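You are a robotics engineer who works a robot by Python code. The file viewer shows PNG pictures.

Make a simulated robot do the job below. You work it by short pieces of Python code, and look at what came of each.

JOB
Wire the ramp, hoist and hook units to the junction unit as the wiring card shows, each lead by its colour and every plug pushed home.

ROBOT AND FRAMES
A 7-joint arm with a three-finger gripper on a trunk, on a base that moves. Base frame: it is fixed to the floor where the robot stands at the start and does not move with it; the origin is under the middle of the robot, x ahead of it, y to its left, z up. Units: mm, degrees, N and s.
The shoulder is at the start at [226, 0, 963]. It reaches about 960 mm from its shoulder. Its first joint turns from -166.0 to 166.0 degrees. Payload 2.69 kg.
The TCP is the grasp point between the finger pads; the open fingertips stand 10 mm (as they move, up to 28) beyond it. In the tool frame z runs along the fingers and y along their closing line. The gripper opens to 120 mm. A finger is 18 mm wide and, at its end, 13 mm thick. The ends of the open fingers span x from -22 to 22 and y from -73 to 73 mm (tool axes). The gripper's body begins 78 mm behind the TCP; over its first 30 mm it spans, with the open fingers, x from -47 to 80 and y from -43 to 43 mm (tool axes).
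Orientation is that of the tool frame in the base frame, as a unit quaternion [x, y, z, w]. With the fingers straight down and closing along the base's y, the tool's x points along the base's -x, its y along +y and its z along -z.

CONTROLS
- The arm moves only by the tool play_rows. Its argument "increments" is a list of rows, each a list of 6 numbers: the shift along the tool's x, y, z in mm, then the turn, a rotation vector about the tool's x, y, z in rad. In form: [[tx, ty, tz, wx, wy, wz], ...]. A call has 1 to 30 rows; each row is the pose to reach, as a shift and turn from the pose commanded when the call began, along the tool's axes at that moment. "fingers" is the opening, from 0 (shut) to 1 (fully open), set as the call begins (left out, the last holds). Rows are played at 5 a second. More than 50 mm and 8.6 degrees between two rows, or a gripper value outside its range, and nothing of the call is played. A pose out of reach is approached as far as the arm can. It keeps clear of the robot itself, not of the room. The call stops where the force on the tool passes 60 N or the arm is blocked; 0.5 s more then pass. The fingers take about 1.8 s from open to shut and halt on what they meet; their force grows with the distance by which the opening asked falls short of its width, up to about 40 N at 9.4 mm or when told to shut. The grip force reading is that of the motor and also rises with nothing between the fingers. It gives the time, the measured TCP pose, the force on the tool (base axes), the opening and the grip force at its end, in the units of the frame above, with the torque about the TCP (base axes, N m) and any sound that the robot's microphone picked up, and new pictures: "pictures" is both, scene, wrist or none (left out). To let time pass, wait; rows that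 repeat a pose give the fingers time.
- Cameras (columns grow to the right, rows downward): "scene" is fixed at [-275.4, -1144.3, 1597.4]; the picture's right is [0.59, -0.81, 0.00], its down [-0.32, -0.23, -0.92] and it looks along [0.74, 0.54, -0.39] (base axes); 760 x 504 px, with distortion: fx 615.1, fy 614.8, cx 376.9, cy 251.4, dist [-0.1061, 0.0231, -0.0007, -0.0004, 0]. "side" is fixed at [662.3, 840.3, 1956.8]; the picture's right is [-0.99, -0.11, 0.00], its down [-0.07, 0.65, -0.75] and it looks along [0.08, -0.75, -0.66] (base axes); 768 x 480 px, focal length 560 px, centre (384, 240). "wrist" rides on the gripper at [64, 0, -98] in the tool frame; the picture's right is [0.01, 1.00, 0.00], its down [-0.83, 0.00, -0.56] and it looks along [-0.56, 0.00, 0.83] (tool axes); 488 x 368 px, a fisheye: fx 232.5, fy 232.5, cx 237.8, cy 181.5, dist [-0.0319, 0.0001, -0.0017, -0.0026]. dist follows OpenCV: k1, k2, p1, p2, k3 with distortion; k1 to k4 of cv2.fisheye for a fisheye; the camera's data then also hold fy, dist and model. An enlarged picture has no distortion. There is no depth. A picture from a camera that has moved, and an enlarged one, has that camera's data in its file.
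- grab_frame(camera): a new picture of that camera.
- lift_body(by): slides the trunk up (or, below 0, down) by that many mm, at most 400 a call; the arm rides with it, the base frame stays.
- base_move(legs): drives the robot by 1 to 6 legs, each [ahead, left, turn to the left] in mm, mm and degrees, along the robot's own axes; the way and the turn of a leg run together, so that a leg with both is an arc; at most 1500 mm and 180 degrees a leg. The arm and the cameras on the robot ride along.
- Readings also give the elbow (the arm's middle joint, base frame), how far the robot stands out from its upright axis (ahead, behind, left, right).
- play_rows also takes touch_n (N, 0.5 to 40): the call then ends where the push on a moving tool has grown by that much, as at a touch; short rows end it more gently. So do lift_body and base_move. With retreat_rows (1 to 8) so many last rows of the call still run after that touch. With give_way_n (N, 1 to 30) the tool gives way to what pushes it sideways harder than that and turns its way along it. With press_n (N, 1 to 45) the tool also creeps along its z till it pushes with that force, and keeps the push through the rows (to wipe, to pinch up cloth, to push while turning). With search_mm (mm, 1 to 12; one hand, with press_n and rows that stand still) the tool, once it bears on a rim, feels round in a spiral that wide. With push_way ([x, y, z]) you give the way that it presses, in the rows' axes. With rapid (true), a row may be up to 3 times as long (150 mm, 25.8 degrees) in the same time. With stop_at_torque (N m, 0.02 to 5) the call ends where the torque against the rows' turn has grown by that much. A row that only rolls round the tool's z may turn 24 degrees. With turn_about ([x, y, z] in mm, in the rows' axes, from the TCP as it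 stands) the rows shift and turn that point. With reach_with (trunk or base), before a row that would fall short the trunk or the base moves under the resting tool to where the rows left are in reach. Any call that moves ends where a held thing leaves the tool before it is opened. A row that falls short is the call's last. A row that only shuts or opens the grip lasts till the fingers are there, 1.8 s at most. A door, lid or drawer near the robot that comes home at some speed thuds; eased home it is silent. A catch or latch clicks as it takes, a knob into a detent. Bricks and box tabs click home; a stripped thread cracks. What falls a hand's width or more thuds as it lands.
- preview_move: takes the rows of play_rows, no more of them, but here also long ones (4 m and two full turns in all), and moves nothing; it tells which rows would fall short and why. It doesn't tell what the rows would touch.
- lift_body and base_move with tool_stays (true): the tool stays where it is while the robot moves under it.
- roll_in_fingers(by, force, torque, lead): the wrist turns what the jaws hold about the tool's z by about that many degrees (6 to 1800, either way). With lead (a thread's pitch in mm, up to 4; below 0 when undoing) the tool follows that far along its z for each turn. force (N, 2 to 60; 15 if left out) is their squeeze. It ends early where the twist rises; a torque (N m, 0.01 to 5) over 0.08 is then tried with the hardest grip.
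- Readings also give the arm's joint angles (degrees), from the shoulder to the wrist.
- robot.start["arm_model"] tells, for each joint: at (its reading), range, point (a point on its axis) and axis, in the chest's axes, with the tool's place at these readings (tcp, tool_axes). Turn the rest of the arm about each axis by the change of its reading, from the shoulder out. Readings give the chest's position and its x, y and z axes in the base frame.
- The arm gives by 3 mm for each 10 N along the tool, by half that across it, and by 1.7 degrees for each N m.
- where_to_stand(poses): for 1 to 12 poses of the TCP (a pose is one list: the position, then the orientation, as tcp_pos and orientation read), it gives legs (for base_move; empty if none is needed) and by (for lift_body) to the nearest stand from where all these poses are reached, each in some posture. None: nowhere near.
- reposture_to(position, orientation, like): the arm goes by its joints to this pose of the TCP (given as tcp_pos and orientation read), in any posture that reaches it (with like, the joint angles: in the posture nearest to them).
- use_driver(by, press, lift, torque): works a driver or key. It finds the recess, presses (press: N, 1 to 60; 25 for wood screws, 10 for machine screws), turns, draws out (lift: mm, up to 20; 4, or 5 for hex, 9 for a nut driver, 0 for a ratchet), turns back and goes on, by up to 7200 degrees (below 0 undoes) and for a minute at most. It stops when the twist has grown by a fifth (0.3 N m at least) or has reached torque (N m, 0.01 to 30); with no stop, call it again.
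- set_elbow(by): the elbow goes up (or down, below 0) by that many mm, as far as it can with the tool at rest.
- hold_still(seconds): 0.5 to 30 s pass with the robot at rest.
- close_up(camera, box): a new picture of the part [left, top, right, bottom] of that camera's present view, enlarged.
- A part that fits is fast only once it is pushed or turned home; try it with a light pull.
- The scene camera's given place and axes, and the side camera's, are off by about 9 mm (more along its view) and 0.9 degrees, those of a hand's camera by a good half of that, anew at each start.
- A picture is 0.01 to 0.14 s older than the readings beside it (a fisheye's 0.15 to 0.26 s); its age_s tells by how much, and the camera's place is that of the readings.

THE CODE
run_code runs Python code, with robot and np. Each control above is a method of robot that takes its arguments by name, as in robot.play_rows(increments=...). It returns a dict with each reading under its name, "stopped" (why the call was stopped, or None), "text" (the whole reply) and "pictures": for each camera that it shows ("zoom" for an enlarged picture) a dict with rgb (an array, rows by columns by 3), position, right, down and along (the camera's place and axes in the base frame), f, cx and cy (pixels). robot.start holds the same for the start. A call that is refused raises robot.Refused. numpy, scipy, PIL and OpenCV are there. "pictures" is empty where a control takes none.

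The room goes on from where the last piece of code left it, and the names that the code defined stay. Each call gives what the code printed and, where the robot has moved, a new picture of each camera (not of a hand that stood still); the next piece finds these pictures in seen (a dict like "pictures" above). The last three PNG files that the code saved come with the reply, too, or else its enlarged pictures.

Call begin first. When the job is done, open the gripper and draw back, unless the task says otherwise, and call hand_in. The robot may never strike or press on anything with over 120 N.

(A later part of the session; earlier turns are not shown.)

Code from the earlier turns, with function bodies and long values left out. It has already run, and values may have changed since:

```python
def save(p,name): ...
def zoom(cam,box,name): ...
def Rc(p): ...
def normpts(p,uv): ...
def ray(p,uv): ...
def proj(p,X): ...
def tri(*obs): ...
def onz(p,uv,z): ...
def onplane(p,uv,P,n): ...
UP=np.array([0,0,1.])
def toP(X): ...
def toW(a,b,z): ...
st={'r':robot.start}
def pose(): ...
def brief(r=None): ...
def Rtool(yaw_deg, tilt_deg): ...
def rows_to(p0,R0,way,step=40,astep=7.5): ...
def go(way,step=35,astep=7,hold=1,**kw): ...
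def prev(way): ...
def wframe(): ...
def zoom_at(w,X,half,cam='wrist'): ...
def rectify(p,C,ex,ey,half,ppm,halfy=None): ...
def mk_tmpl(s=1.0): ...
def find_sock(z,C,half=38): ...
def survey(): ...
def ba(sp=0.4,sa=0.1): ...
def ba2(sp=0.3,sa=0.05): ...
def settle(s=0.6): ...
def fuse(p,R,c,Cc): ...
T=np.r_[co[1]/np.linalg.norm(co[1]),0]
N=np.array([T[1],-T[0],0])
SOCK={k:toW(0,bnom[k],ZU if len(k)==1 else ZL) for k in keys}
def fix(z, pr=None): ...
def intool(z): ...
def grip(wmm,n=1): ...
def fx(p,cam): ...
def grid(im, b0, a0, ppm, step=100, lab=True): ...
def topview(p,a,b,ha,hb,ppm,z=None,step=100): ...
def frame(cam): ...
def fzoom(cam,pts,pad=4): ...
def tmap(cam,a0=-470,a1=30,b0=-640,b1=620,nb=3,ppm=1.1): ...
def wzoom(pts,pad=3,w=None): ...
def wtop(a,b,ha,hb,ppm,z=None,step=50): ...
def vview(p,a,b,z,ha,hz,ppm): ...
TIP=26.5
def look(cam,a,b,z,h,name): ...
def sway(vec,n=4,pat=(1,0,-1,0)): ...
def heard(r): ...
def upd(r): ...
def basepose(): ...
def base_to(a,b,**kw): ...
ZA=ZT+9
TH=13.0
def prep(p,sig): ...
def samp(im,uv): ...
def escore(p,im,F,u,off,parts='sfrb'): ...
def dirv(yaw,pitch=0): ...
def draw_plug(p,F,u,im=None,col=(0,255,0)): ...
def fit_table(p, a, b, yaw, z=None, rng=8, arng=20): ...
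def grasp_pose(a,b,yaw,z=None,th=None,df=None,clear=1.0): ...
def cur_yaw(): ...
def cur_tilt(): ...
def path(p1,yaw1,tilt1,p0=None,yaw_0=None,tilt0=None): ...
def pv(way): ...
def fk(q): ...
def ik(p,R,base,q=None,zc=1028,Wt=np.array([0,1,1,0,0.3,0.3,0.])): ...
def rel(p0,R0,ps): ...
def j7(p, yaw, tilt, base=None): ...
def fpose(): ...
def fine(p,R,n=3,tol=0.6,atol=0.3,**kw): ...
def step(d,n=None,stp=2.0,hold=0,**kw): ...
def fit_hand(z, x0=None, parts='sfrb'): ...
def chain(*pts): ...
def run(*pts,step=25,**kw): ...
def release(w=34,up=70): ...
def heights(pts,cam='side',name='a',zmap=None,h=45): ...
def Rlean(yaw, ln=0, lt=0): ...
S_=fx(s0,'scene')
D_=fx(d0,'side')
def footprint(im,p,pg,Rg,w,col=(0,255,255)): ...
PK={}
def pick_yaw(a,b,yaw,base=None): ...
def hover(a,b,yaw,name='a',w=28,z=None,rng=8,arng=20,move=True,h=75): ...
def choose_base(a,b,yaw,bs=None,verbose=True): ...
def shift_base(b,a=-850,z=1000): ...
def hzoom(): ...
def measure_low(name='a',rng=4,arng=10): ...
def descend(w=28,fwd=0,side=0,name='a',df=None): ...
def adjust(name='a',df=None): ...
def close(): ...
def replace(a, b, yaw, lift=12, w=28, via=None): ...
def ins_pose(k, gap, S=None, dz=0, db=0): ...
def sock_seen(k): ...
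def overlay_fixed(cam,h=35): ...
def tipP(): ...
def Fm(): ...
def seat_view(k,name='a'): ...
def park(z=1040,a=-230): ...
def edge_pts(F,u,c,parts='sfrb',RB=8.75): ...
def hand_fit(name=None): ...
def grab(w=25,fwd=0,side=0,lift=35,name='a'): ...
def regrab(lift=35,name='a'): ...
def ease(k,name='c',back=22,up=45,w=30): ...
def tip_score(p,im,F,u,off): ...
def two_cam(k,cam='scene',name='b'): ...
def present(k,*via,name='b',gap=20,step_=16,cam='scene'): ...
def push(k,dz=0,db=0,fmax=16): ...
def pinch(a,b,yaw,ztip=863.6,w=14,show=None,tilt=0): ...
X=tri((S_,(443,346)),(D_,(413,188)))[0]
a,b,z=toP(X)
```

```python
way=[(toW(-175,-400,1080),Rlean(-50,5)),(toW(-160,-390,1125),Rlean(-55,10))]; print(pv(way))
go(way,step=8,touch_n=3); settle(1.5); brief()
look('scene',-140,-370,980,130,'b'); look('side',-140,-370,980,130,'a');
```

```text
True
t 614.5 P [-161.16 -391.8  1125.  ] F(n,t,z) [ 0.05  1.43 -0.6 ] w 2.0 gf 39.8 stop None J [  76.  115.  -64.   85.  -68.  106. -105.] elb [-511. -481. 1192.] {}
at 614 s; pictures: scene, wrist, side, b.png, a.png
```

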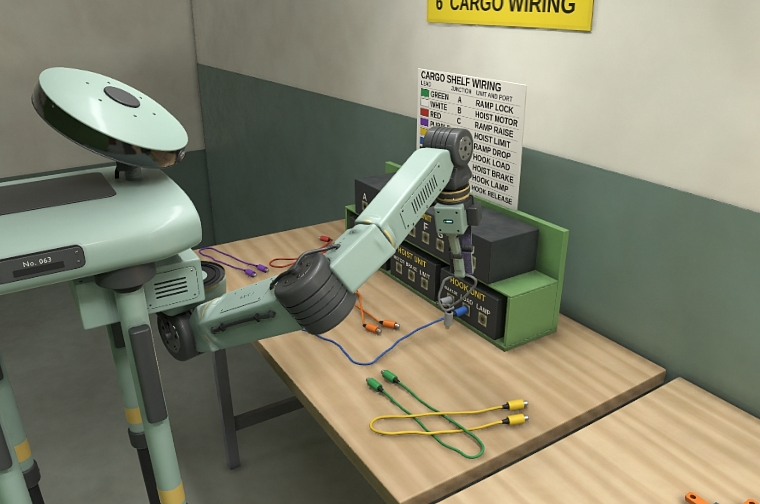

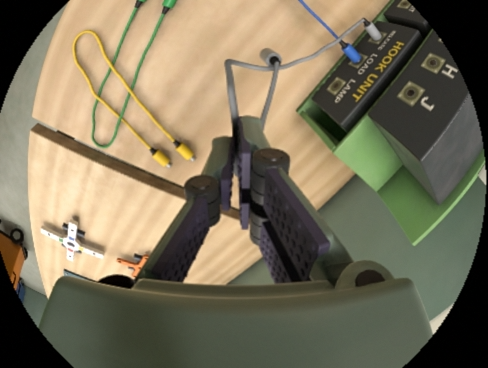

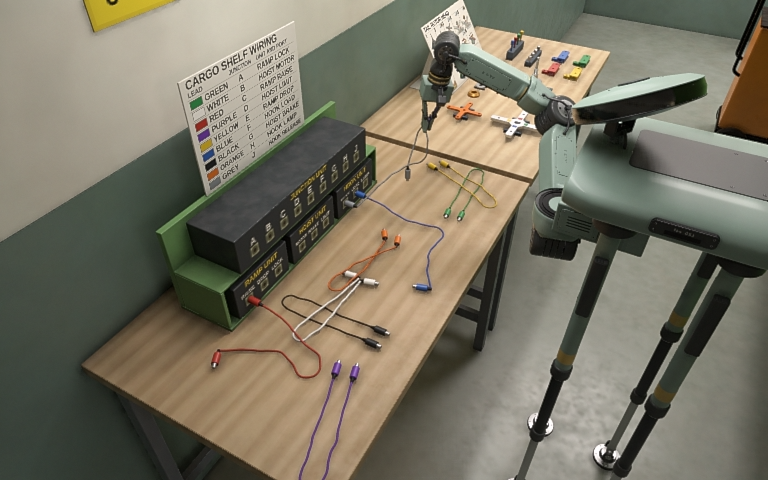

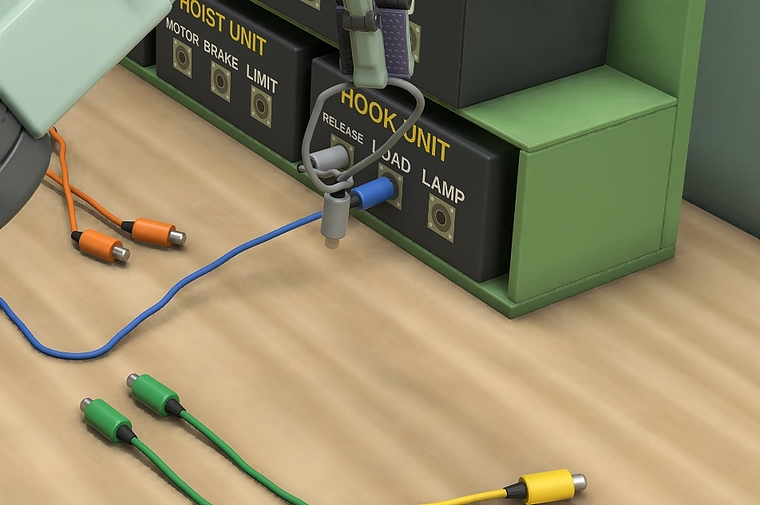

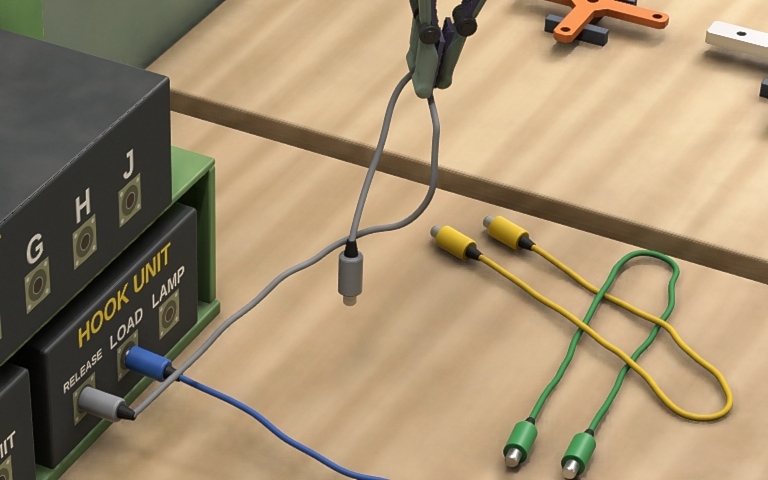

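```python
way=[(toW(-200,-330,1100),Rlean(-15,8)),(toW(-240,-260,1080),Rlean(30,5)),(toW(-255,-235,1070),Rlean(42,5))]; print(pv(way))
go(way,step=10,astep=5); settle(1.5); brief()
look('scene',-180,-270,950,130,'b'); look('side',-180,-270,950,130,'a');
```

```text
True
t 621.2 P [-254.71 -234.03 1070.1 ] F(n,t,z) [0.78 0.21 0.  ] w 1.0 gf 39.9 stop None J [  70.  106.  -54.  114.  -63.  110. -167.] elb [-479. -488. 1147.] {}
at 621 s; pictures: scene, wrist, side, b.png, a.png
```

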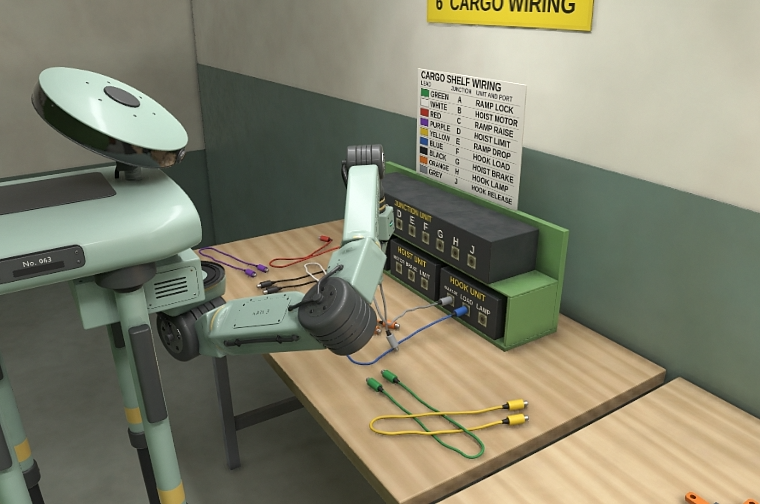

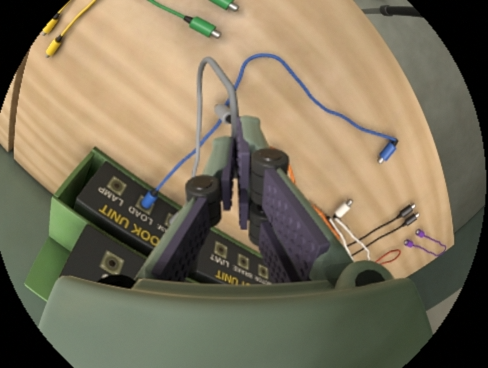

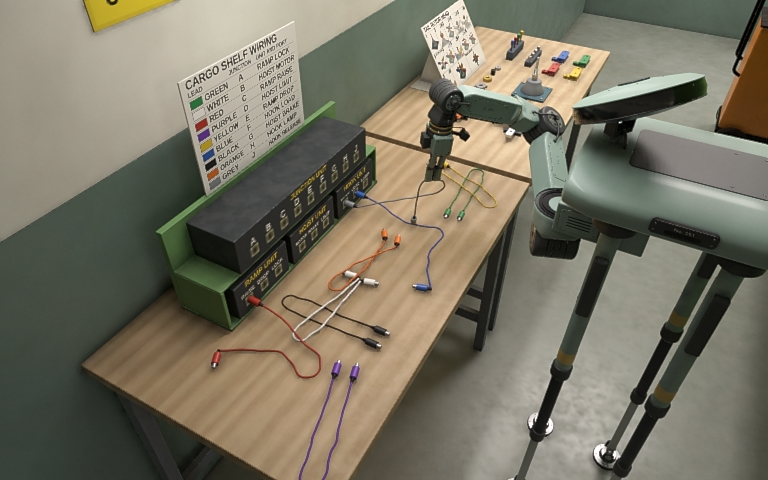

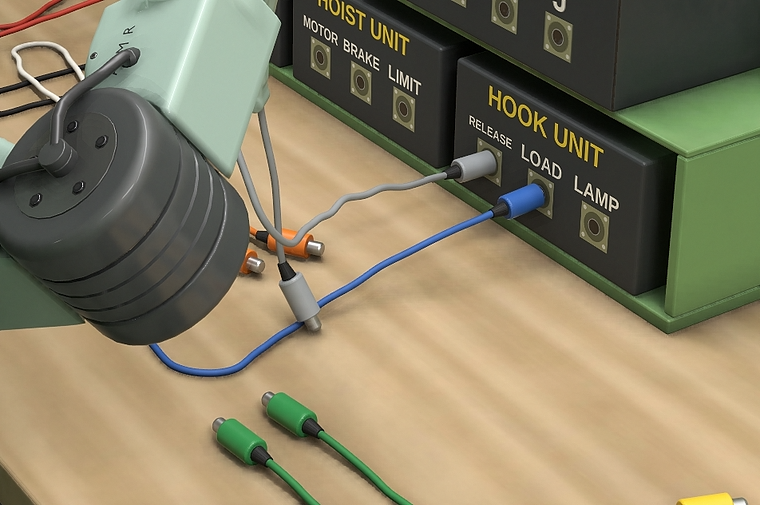

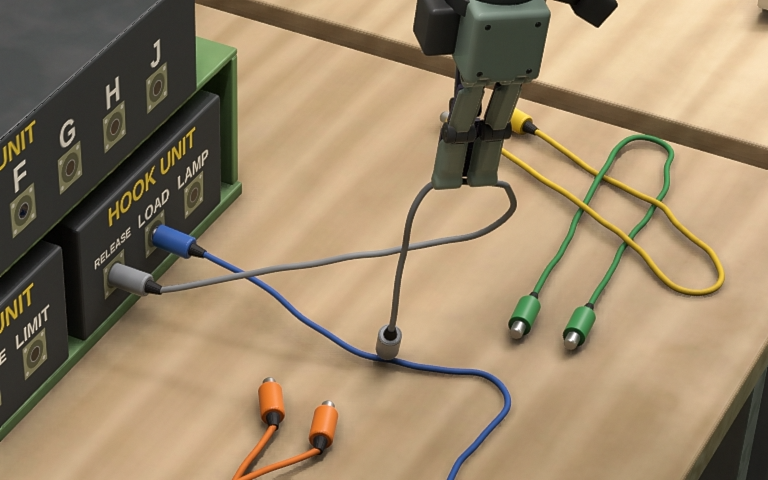

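```python
way=[(toW(-255,-240,1085),Rlean(42,5)),(toW(-250,-300,1085),Rlean(35,5)),(toW(-255,-310,1060),Rlean(33,4)),(toW(-262,-345,1000),Rlean(28,2)),(toW(-262,-375,945),Rlean(24,0)),(toW(-260,-385,910),Rlean(22,0))]; print(pv(way))
go(way,step=12,astep=5); settle(0.5); brief(); release(30,110); grip(100)
run((-220,-280,1030,-10,-5)); settle(0.8)
save(wtop(-190,-270,170,170,2.6),'a.png')
```

```text
True
t 627.9 P [-260.18 -385.22  909.8 ] F(n,t,z) [0.42 0.28 1.  ] w 1.0 gf 39.8 stop None J [  89.   96.  -75.  117.  -78.  100. -171.] elb [-581. -535. 1074.] {}
at 635 s; pictures: scene, wrist, side, a.png
```

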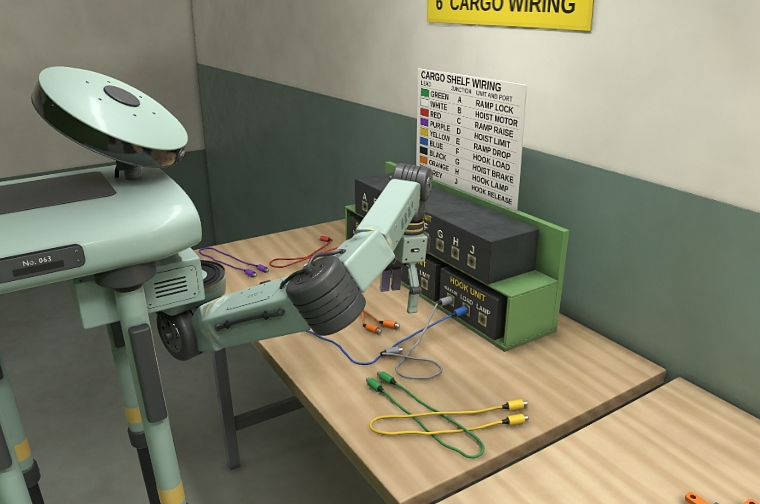

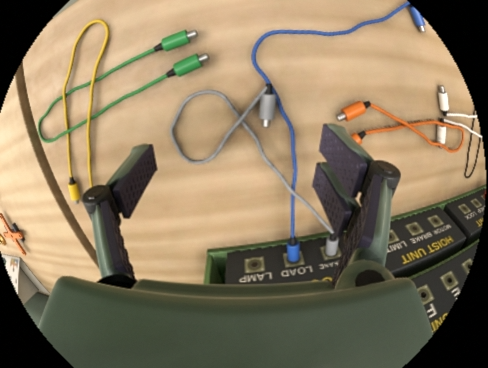

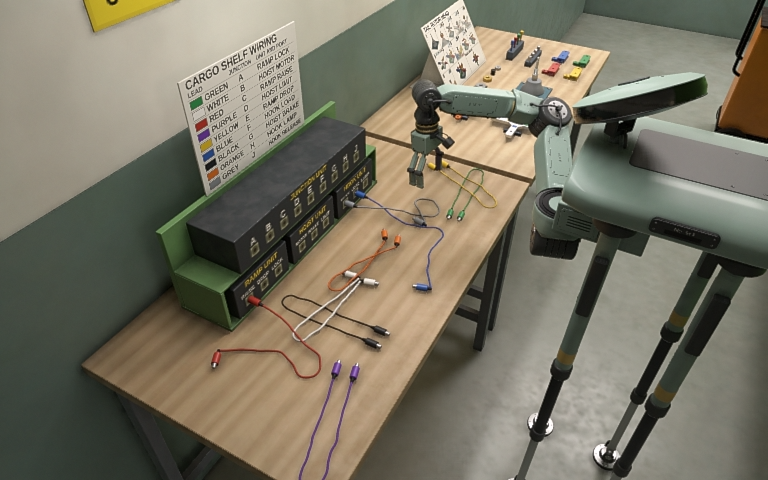

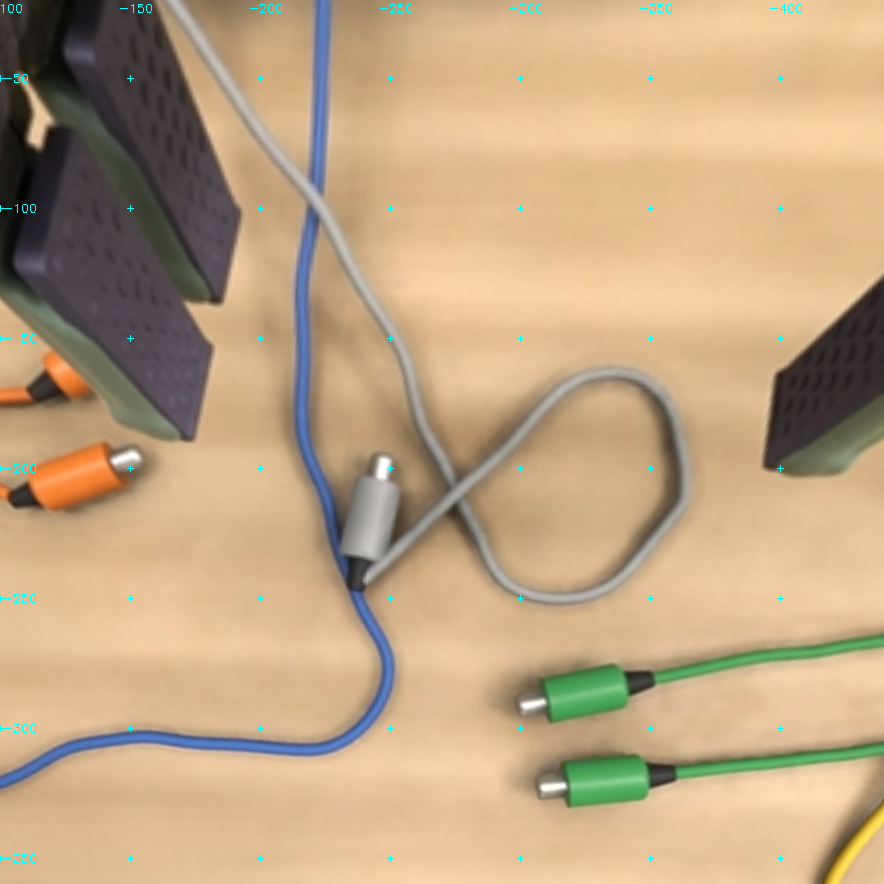

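```python
def reseat_approach(k,out=3):
    t=np.radians(TH); PK['Fh']=np.array([-23.6,0.6,28.2]); PK['uh']=np.array([-np.cos(t),0,np.sin(t)]); PK['F']=PK['Fh'].copy(); PK['u']=PK['uh'].copy()
    p,R=ins_pose(k,out-11+1.5); grip(31)
    run((p+UP*70-N*25,0,TH)); go((p+UP*28-N*3,R),step=12,touch_n=3); settle(0.6); fine(p+UP*28-N*3,R,tol=0.8,n=2); brief()
    z=fix(zoom_at(fix(wframe()),SOCK[k]-N*15,45)); save(draw_plug(z,SOCK[k]-N*out,N),'a.png'); return p,R
pr,Rr=reseat_approach('load')
```

```text
t 643.9 P [ -35.63 -230.87  958.4 ] F(n,t,z) [0.11 0.26 0.  ] w 31.2 gf 0.1 stop None J [  53.  107.  -83.   89.  -81.   86. -141.] elb [-387. -427. 1137.] {}
at 644 s; pictures: scene, wrist, side, a.png
```

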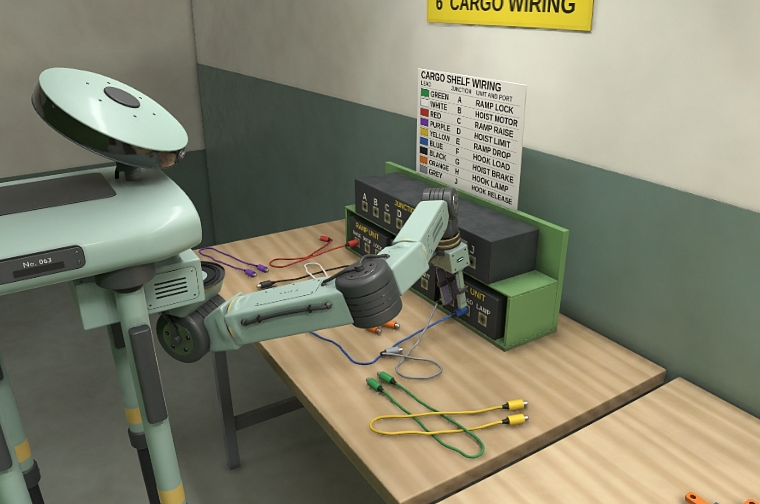

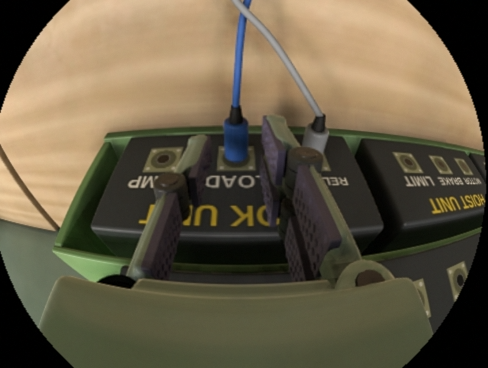

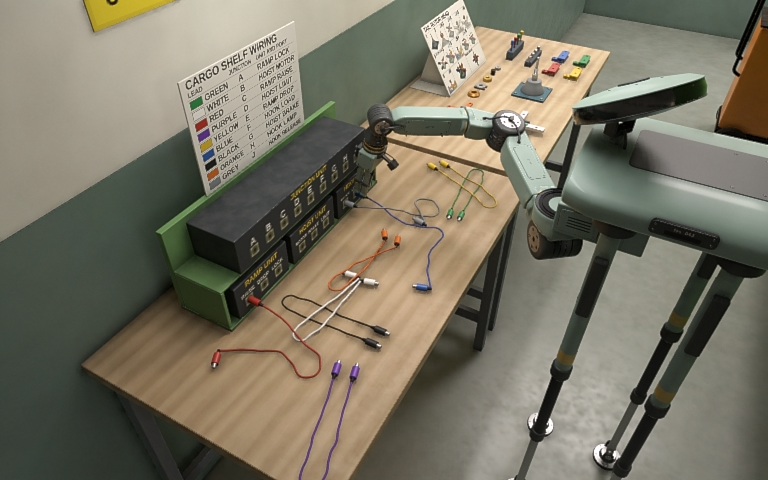

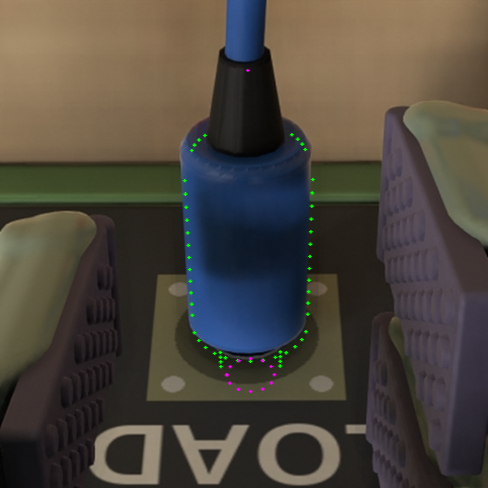

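```python
tg=pr-N*3-T*0.3-UP*1.5
r=step(tg-fpose()[0],stp=3,touch_n=2.5); print(r['stopped']); settle(0.5); fine(tg,Rr,tol=0.6,n=2,touch_n=2.5); brief()
close(); print(Fm()); save(hzoom(),'a.png')
PK['S']=SOCK['load']; snap=False
for i in range(9):
    r=step(N*1.5+UP*(0.4 if i<3 else 0),stp=0.75,hold=3,touch_n=16); snap|='snap' in r['text']; print(tipP()-toP(SOCK['load']),Fm())
    if Fm()[0]<-16.5: break
print(snap); save(overlay_fixed('scene'),'b.png')
```

```text
None
t 649.1 P [ -38.65 -230.39  928.8 ] F(n,t,z) [ 0.35 -0.83  0.1 ] w 31.2 gf 0.1 stop None J [  53.  105.  -85.   92.  -83.   84. -140.] elb [-388. -435. 1120.] {}
closed 17.6 39.7
[-0.2  -0.94  0.26]
[ 2.63 -0.22 -0.97] [-4.24 -1.11 -0.12]
[ 2.81 -0.13 -0.75] [-7.91 -2.01  0.22]
[ 2.9   0.37 -0.26] [-11.22  -2.41  -0.59]
[5.1  0.27 0.24] [-10.92  -1.68   0.29]
[ 4.9  -0.59  0.19] [-12.36  -0.67   0.  ]
[ 5.45 -0.16 -0.26] [-17.27  -2.11   0.35]
False
at 659 s; pictures: scene, wrist, side, a.png, b.png
```

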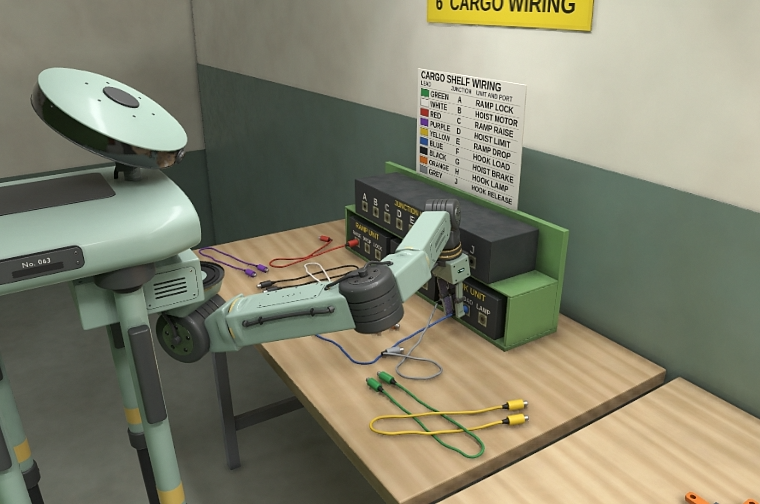

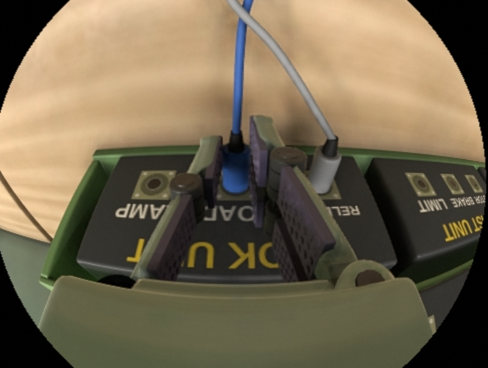

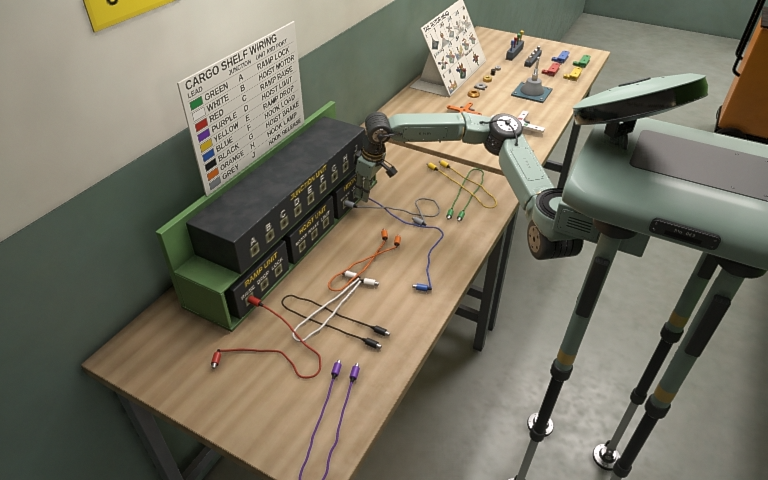

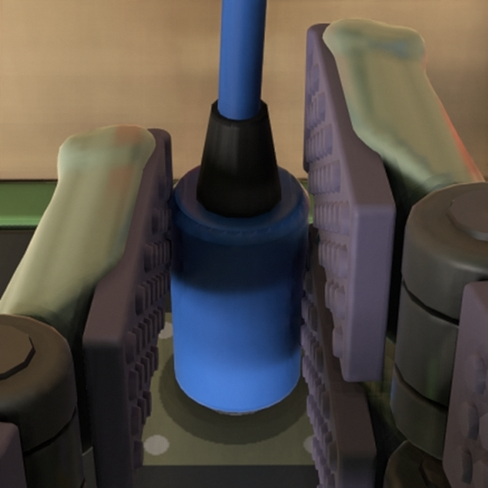

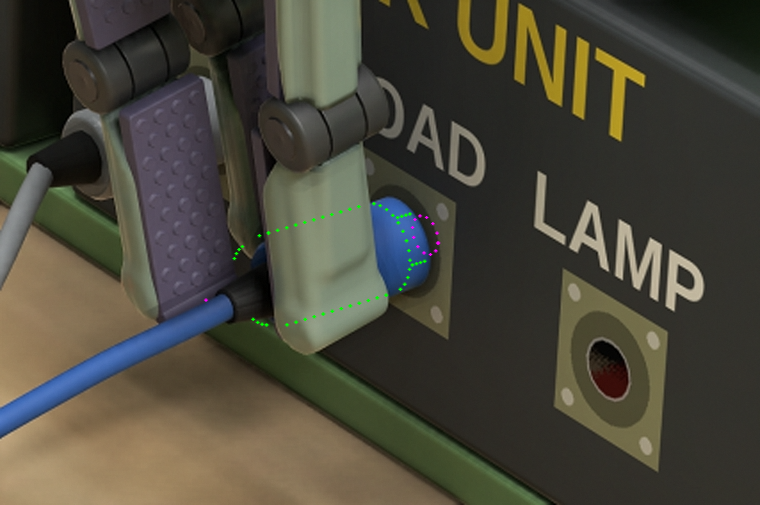

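```python
ease('load')
```

```text
pull [ 5.55 -0.52  0.31] [ 1.81 -2.01 -0.01]
t 669.0 P [ -96.82 -229.56 1005.4 ] F(n,t,z) [-0.68 -0.18  0.9 ] w 30.5 gf 0.0 stop None J [  60.  110.  -76.   99.  -76.   91. -137.] elb [-424. -449. 1157.] {}
at 669 s; pictures: scene, wrist, side, c.png
```

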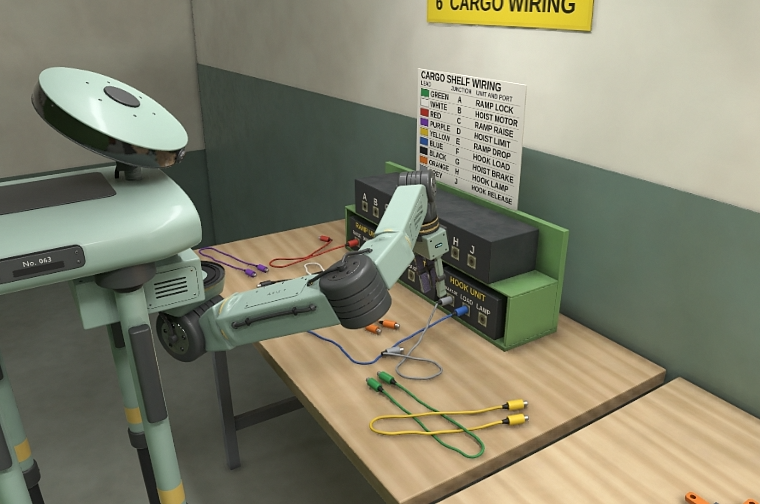

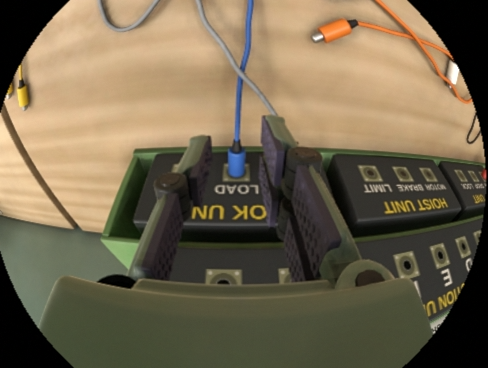

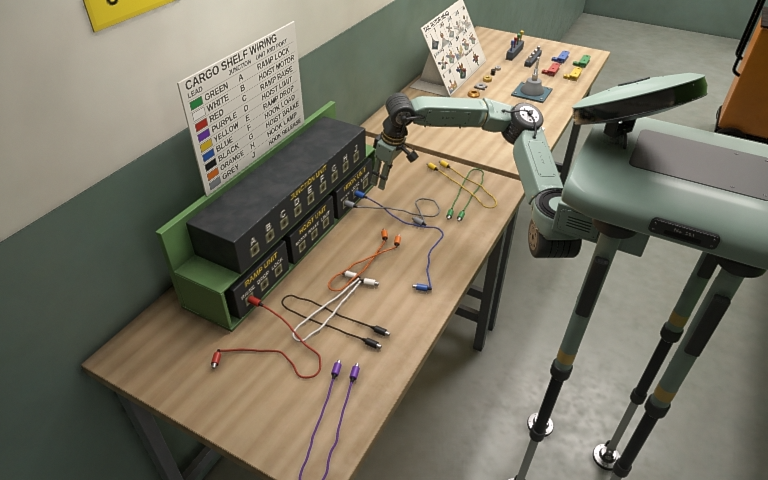

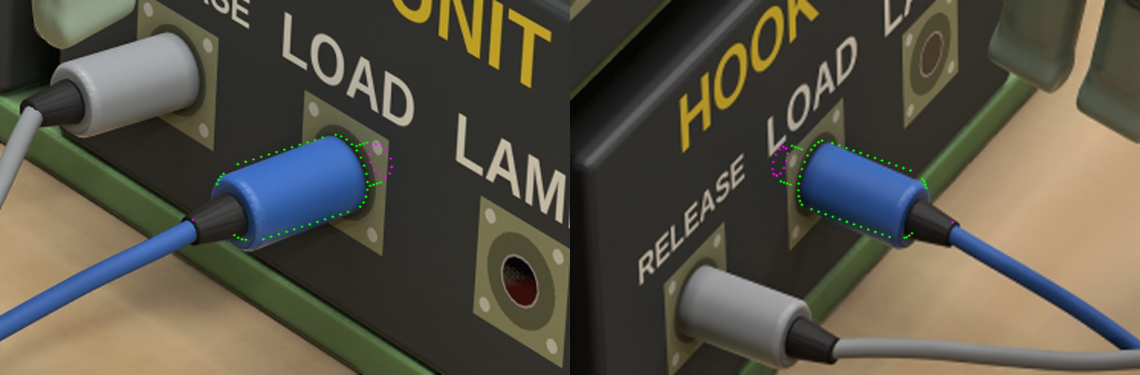

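```python
def descend(w=28,fwd=0,side=0,name='a',df=None):
    x=PK['x']; pg,Rg=grasp_pose(*x,z=PK['z'],df=df); u=dirv(x[2]); grip(w); p1=pg+u*fwd+Rg[:,1]*side
    r=go((p1+UP*24,Rg),step=15,touch_n=4)
    if r['stopped']: step(UP*15,stp=5); raise RuntimeError('touched on the way down')
    settle(0.5); fine(p1+UP*24,Rg,tol=1.0,n=2)
    r=step(p1+UP*3-fpose()[0],stp=3,touch_n=3.5)
    if not r['stopped']: r=step(-UP*8,stp=0.7,touch_n=2.5)
    settle(0.5); zt=fpose()[0][2]; dz=zt-(pg[2]-1); print('table felt' if r['stopped'] else 'no touch',round(dz,1),Fm())
    if dz>2.6: print('   >> stopped high')
    else: PK['z']=(PK['z'] or ZA)+float(np.clip(dz,-3,1.5))*0.7
    step(UP*(0.7+max(0,Fm()[2])*0.3),n=1)
    if fwd or side: settle(0.5); d=pg-fpose()[0]; d[2]=0; step(d,stp=2,touch_n=5)
    settle(0.7); measure_low(name)
def adjust(name='a',df=None):
    pg,Rg=grasp_pose(*PK['x'],z=PK['z'],df=df); p0,R0=fpose(); pg[2]=p0[2]
    upd(robot.play_rows(increments=rel(p0,R0,rows_to(p0,R0,[(pg,Rg)],3,3)),touch_n=5)); settle(0.6); measure_low(name)
run((-160,-200,1010,-30,TH)); hover(-203,-129,-70,w=25)
```

```text
plug [-202.01 -129.38  -70.35] 5.4
t 674.1 P [-207.56 -115.87  970.3 ] F(n,t,z) [-0.46 -0.19  0.  ] w 46.5 gf 0.1 stop None J [ 48. 115. -78. 114. -71. 100. -41.] elb [-380. -394. 1185.] {}
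at 674 s; pictures: scene, wrist, side, a.png
```

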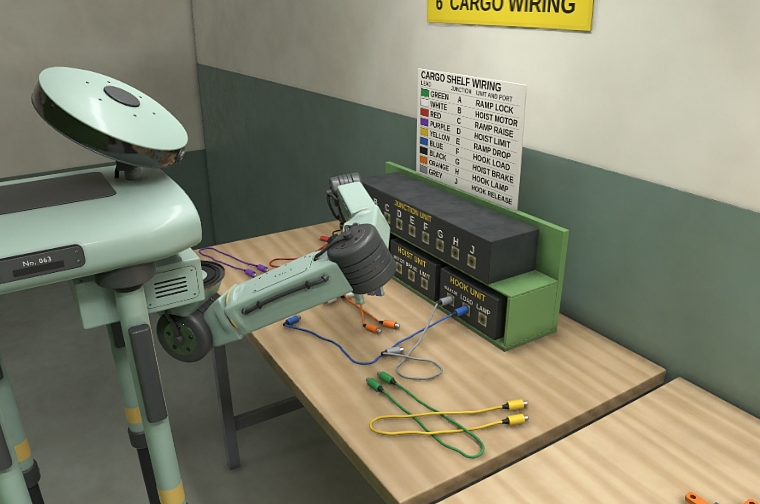

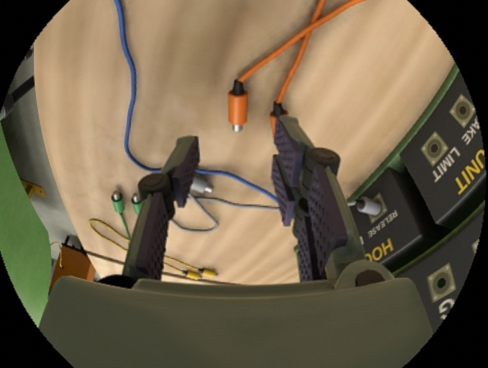

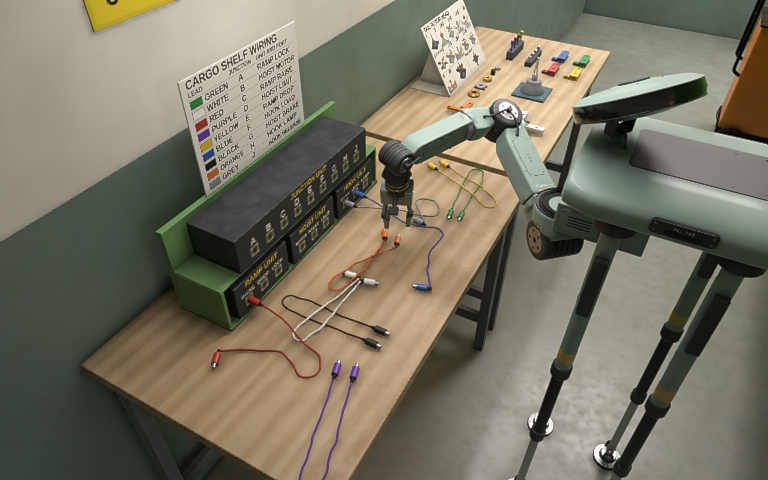

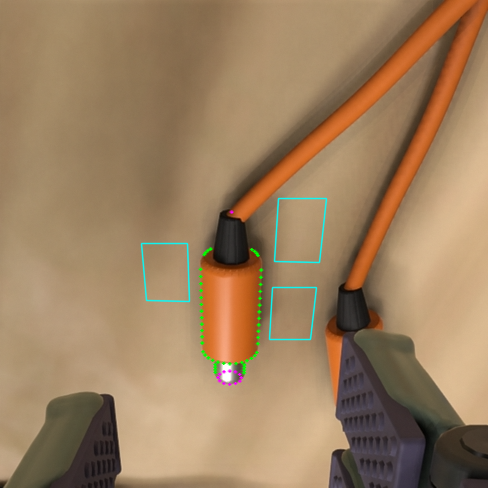

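```python
grab(25,lift=50)
present('lamp',(-200,-150,1010,-60,TH),(-150,-260,1010,-30,TH),(-100,-300,985,-5,TH))
```

```text
table felt 0.3 [-0.06 -0.01  0.32]
plug [-201.99 -129.92  -70.37] 5.61 F [-23.81  -0.31  28.46] u [-0.98 -0.    0.22] df 29.5 tcp z 893.8
closed 17.5 40.0
in hand [-0.68  0.29  0.2 ] 4.93 [-23.15   0.89  28.31]
in hand [-0.7   0.11 -0.25] 6.1 [-23.13   0.71  28.31]
t 699.7 P [ -60.22 -292.32  929.7 ] F(n,t,z) [ 0.13 -0.05 -0.1 ] w 17.5 gf 39.7 stop None J [  60.   96.  -76.   94.  -90.   93. -145.] elb [-415. -469. 1072.] {}
socket ok True 0.84 t 4.8 score 5.14 2.56 true-read (a,b,z) [ 3.46  0.38 -2.06]
at 700 s; pictures: scene, wrist, side, a.png, b.png
```

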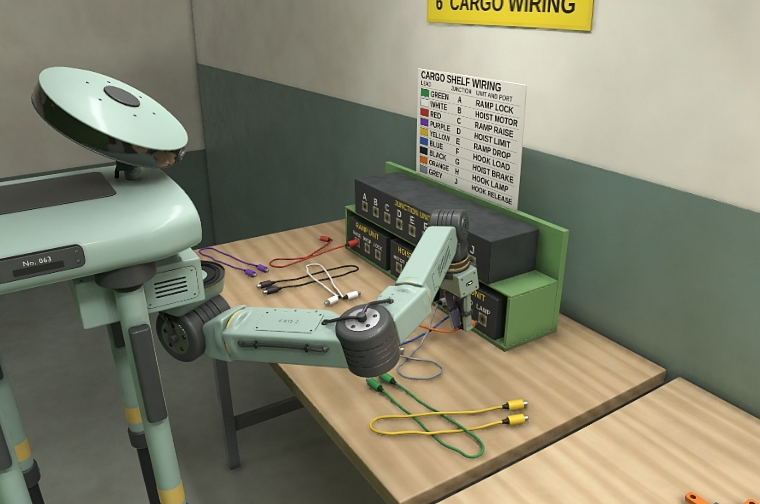

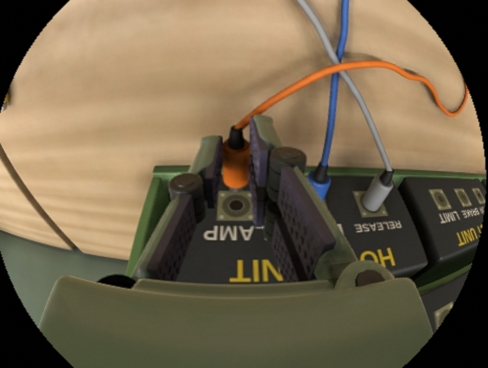

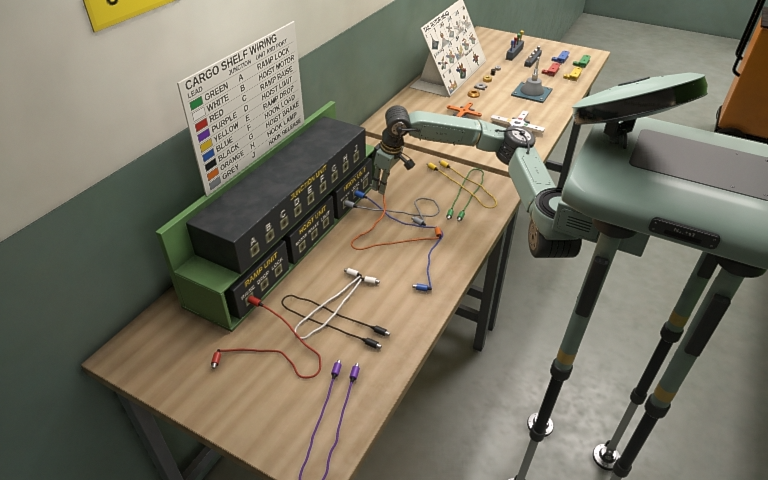

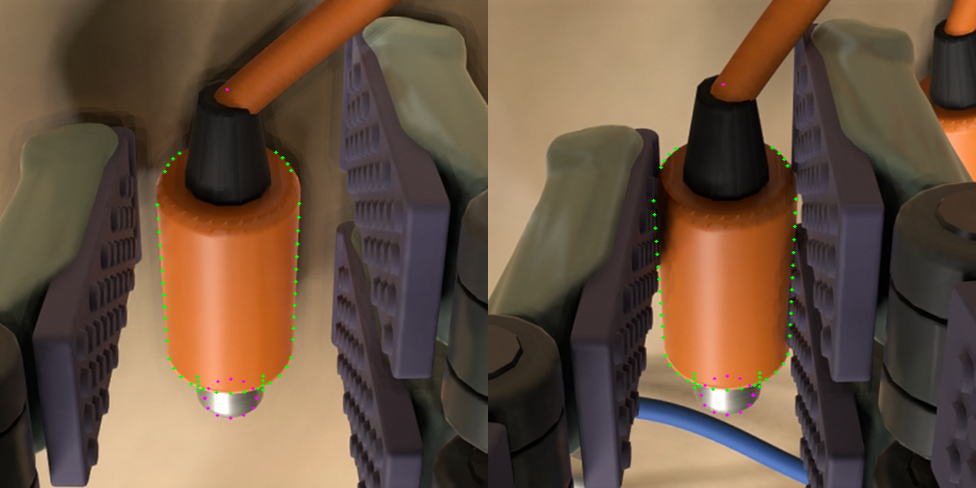

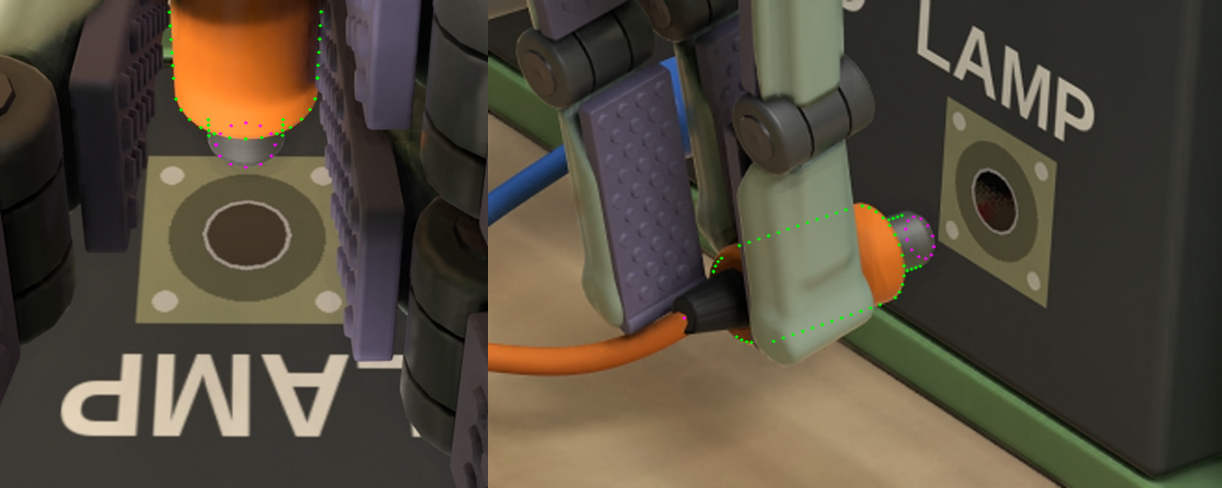

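```python
if push('lamp'):
    ease('lamp'); grip(100); run((-230,-210,1030,-5,-5)); settle(0.8); save(wtop(-210,-200,170,190,2.5),'a.png')
```

```text
tip [-4.56  0.63  0.  ]
tip [ 3.94  0.06 -0.83] [-4.06 -0.73  0.93] False
tip [7.78 0.73 0.06] [-9.8  -0.2   1.58] False
tip [ 7.56 -0.18 -0.38] [-11.83   0.14   1.23] False
tip [ 9.56 -0.24 -0.27] [-10.07  -0.5    0.45] False
   >> heard: snap
tip [12.92 -0.45 -0.16] [-10.15  -1.09   0.81] False
tip [12.18  0.04 -1.25] [-14.16  -0.17   1.21] False
snap True
pull [ 8.82 -0.77  0.97] [ 2.66 -1.23  2.48]
t 722.8 P [ -93.85 -292.44 1007.2 ] F(n,t,z) [-0.08  0.72 -0.6 ] w 30.6 gf 0.1 stop None J [  62.  101.  -69.   96.  -84.   99. -144.] elb [-429. -473. 1109.] {}
at 727 s; pictures: scene, wrist, side, c.png, a.png
```

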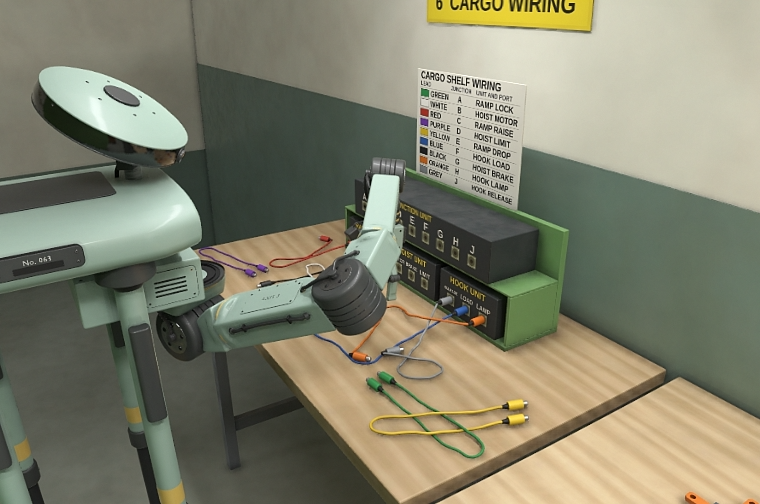

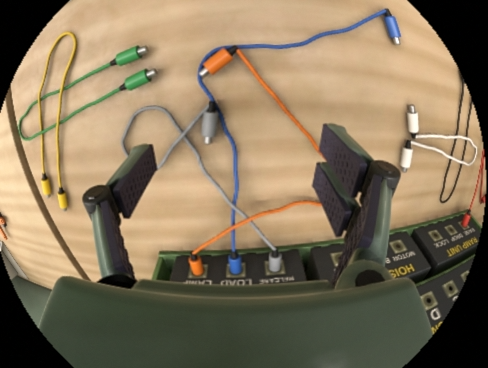

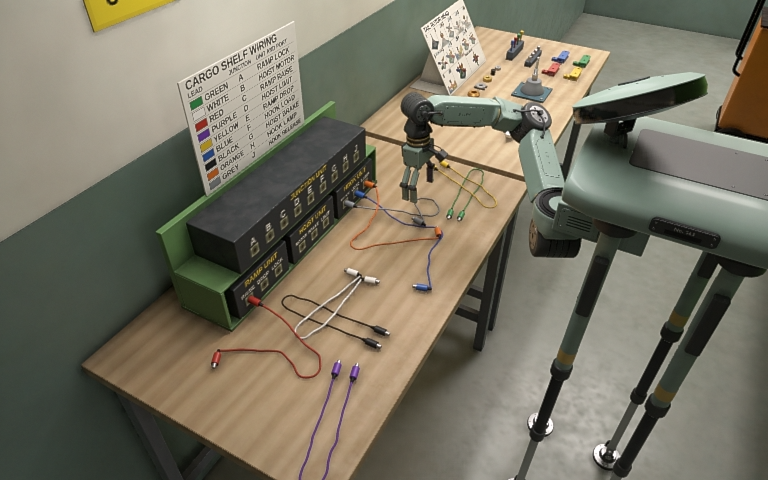

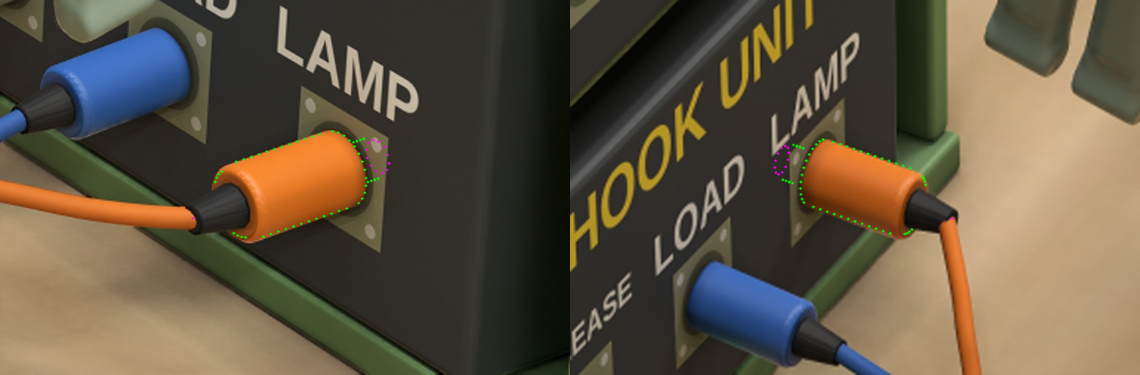

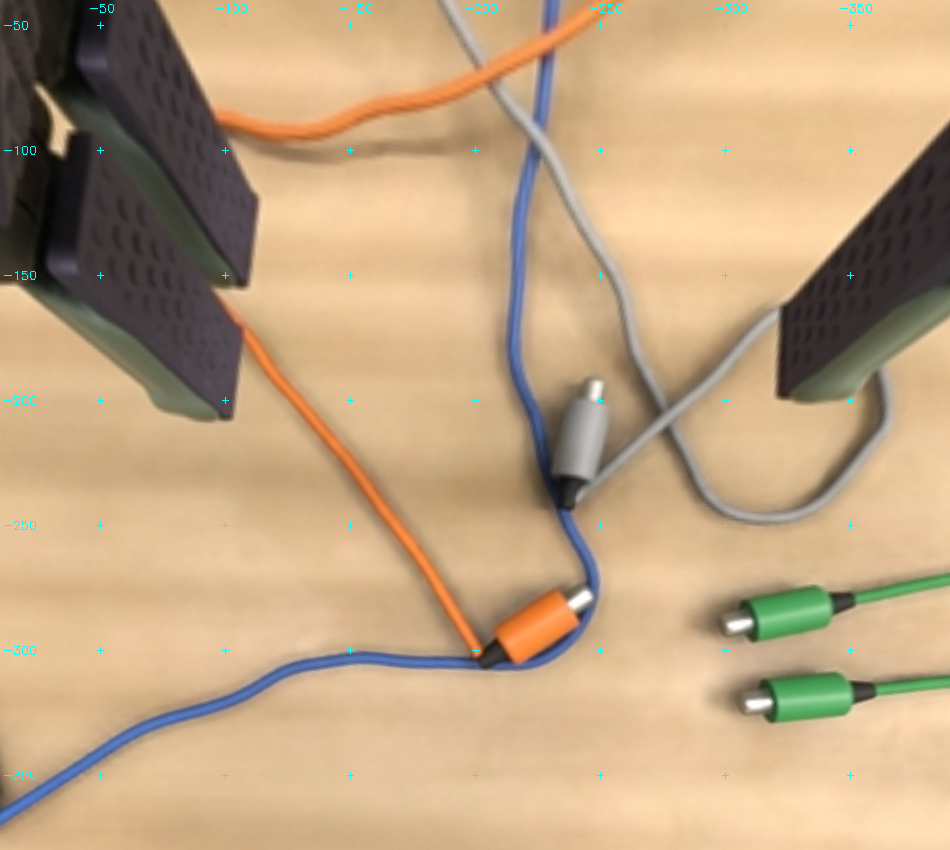

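```python
def coarse_pose(a,b,yaw,uc,ztip):
    # upright grip, thumb centre uc mm ahead of the body centre
    return toW(a,b,ztip+TIP)+dirv(yaw)*uc,Rtool(yaw,0)
def hover_c(a,b,yaw,uc=5,ztip=867.5,w=25,name='a',z=None,rng=8,arng=20,rev=False):
    y=pick_yaw(a,b,yaw+(180 if rev else 0)); 
    if y is None: raise RuntimeError('J7')
    s=-1 if rev else 1; pg,Rg=coarse_pose(a,b,y,uc*s,ztip); grip(46); p0=pose()[0]; pts=[]
    if p0[2]>pg[2]+85: pts.append((np.r_[pg[:2],p0[2]],y,0))
    run(*pts,(pg+UP*75,y,0)); settle(0.7)
    zz=wzoom([toW(a+i,b+j,ZA) for i in(-48,48) for j in(-48,48)])
    x,sc=fit_table(zz,a,b,y-(180 if rev else 0),z=z,rng=rng,arng=arng); PK.update(x=x,z=z,uc=uc,ztip=ztip,rev=rev)
    pg,Rg=coarse_pose(x[0],x[1],x[2]+(180 if rev else 0),uc*s,ztip)
    im=draw_plug(zz,toW(x[0],x[1],z or ZA)+15*dirv(x[2]),dirv(x[2])); save(footprint(im,zz,pg,Rg,w),name+'.png'); print('plug',x,round(sc,2)); brief()
def cpose(a,b,yaw):
    rev=PK['rev']; return coarse_pose(a,b,yaw+(180 if rev else 0),PK['uc']*(-1 if rev else 1),PK['ztip'])
def grab_c(w=25,side=0):
    pg,Rg=cpose(*PK['x']); pg=pg+Rg[:,1]*side; grip(w)
    r=go((pg+UP*22,Rg),step=15,touch_n=4)
    if r['stopped']: step(UP*15,stp=5); raise RuntimeError('touched on the way down')
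    settle(0.5); fine(pg+UP*22,Rg,tol=1.0,n=2); r=step(pg-fpose()[0],stp=2.5,touch_n=3)
    if r['stopped']:
        print('touch',toP(r['tcp_pos']),toP(pg))
        if r['tcp_pos'][2]>pg[2]+2: step(UP*15,stp=5); raise RuntimeError('touched early')
    settle(0.5); close()
    if not 15.5<st['r']['grip_width']<19.5: raise RuntimeError('odd width')
def place_c(a,b,yaw,lift=30,via=(),w=30,up=70):
    pg,Rg=cpose(a,b,yaw); p0=pose()[0]; yy=yaw+(180 if PK['rev'] else 0)
    run((p0+UP*lift,cur_yaw(),0),*via,(pg+UP*lift,yy,0),step=14); settle(0.5)
    step(pg+UP*0.3-fpose()[0],stp=3,touch_n=3); settle(0.5); grip(w); settle(0.8); p,R=pose(); go((p+UP*up,R),step=15); settle(0.6)
hover_c(-290,-225,-58,uc=5)
```

```text
plug [-290.95 -223.86  -56.53] 6.38
t 731.1 P [-287.45 -229.77  970.7 ] F(n,t,z) [-0.18 -0.08  0.1 ] w 45.5 gf 0.0 stop None J [ 80. 111. -68. 127. -60.  93. -69.] elb [-528. -498. 1168.] {}
at 731 s; pictures: scene, wrist, side, a.png
```

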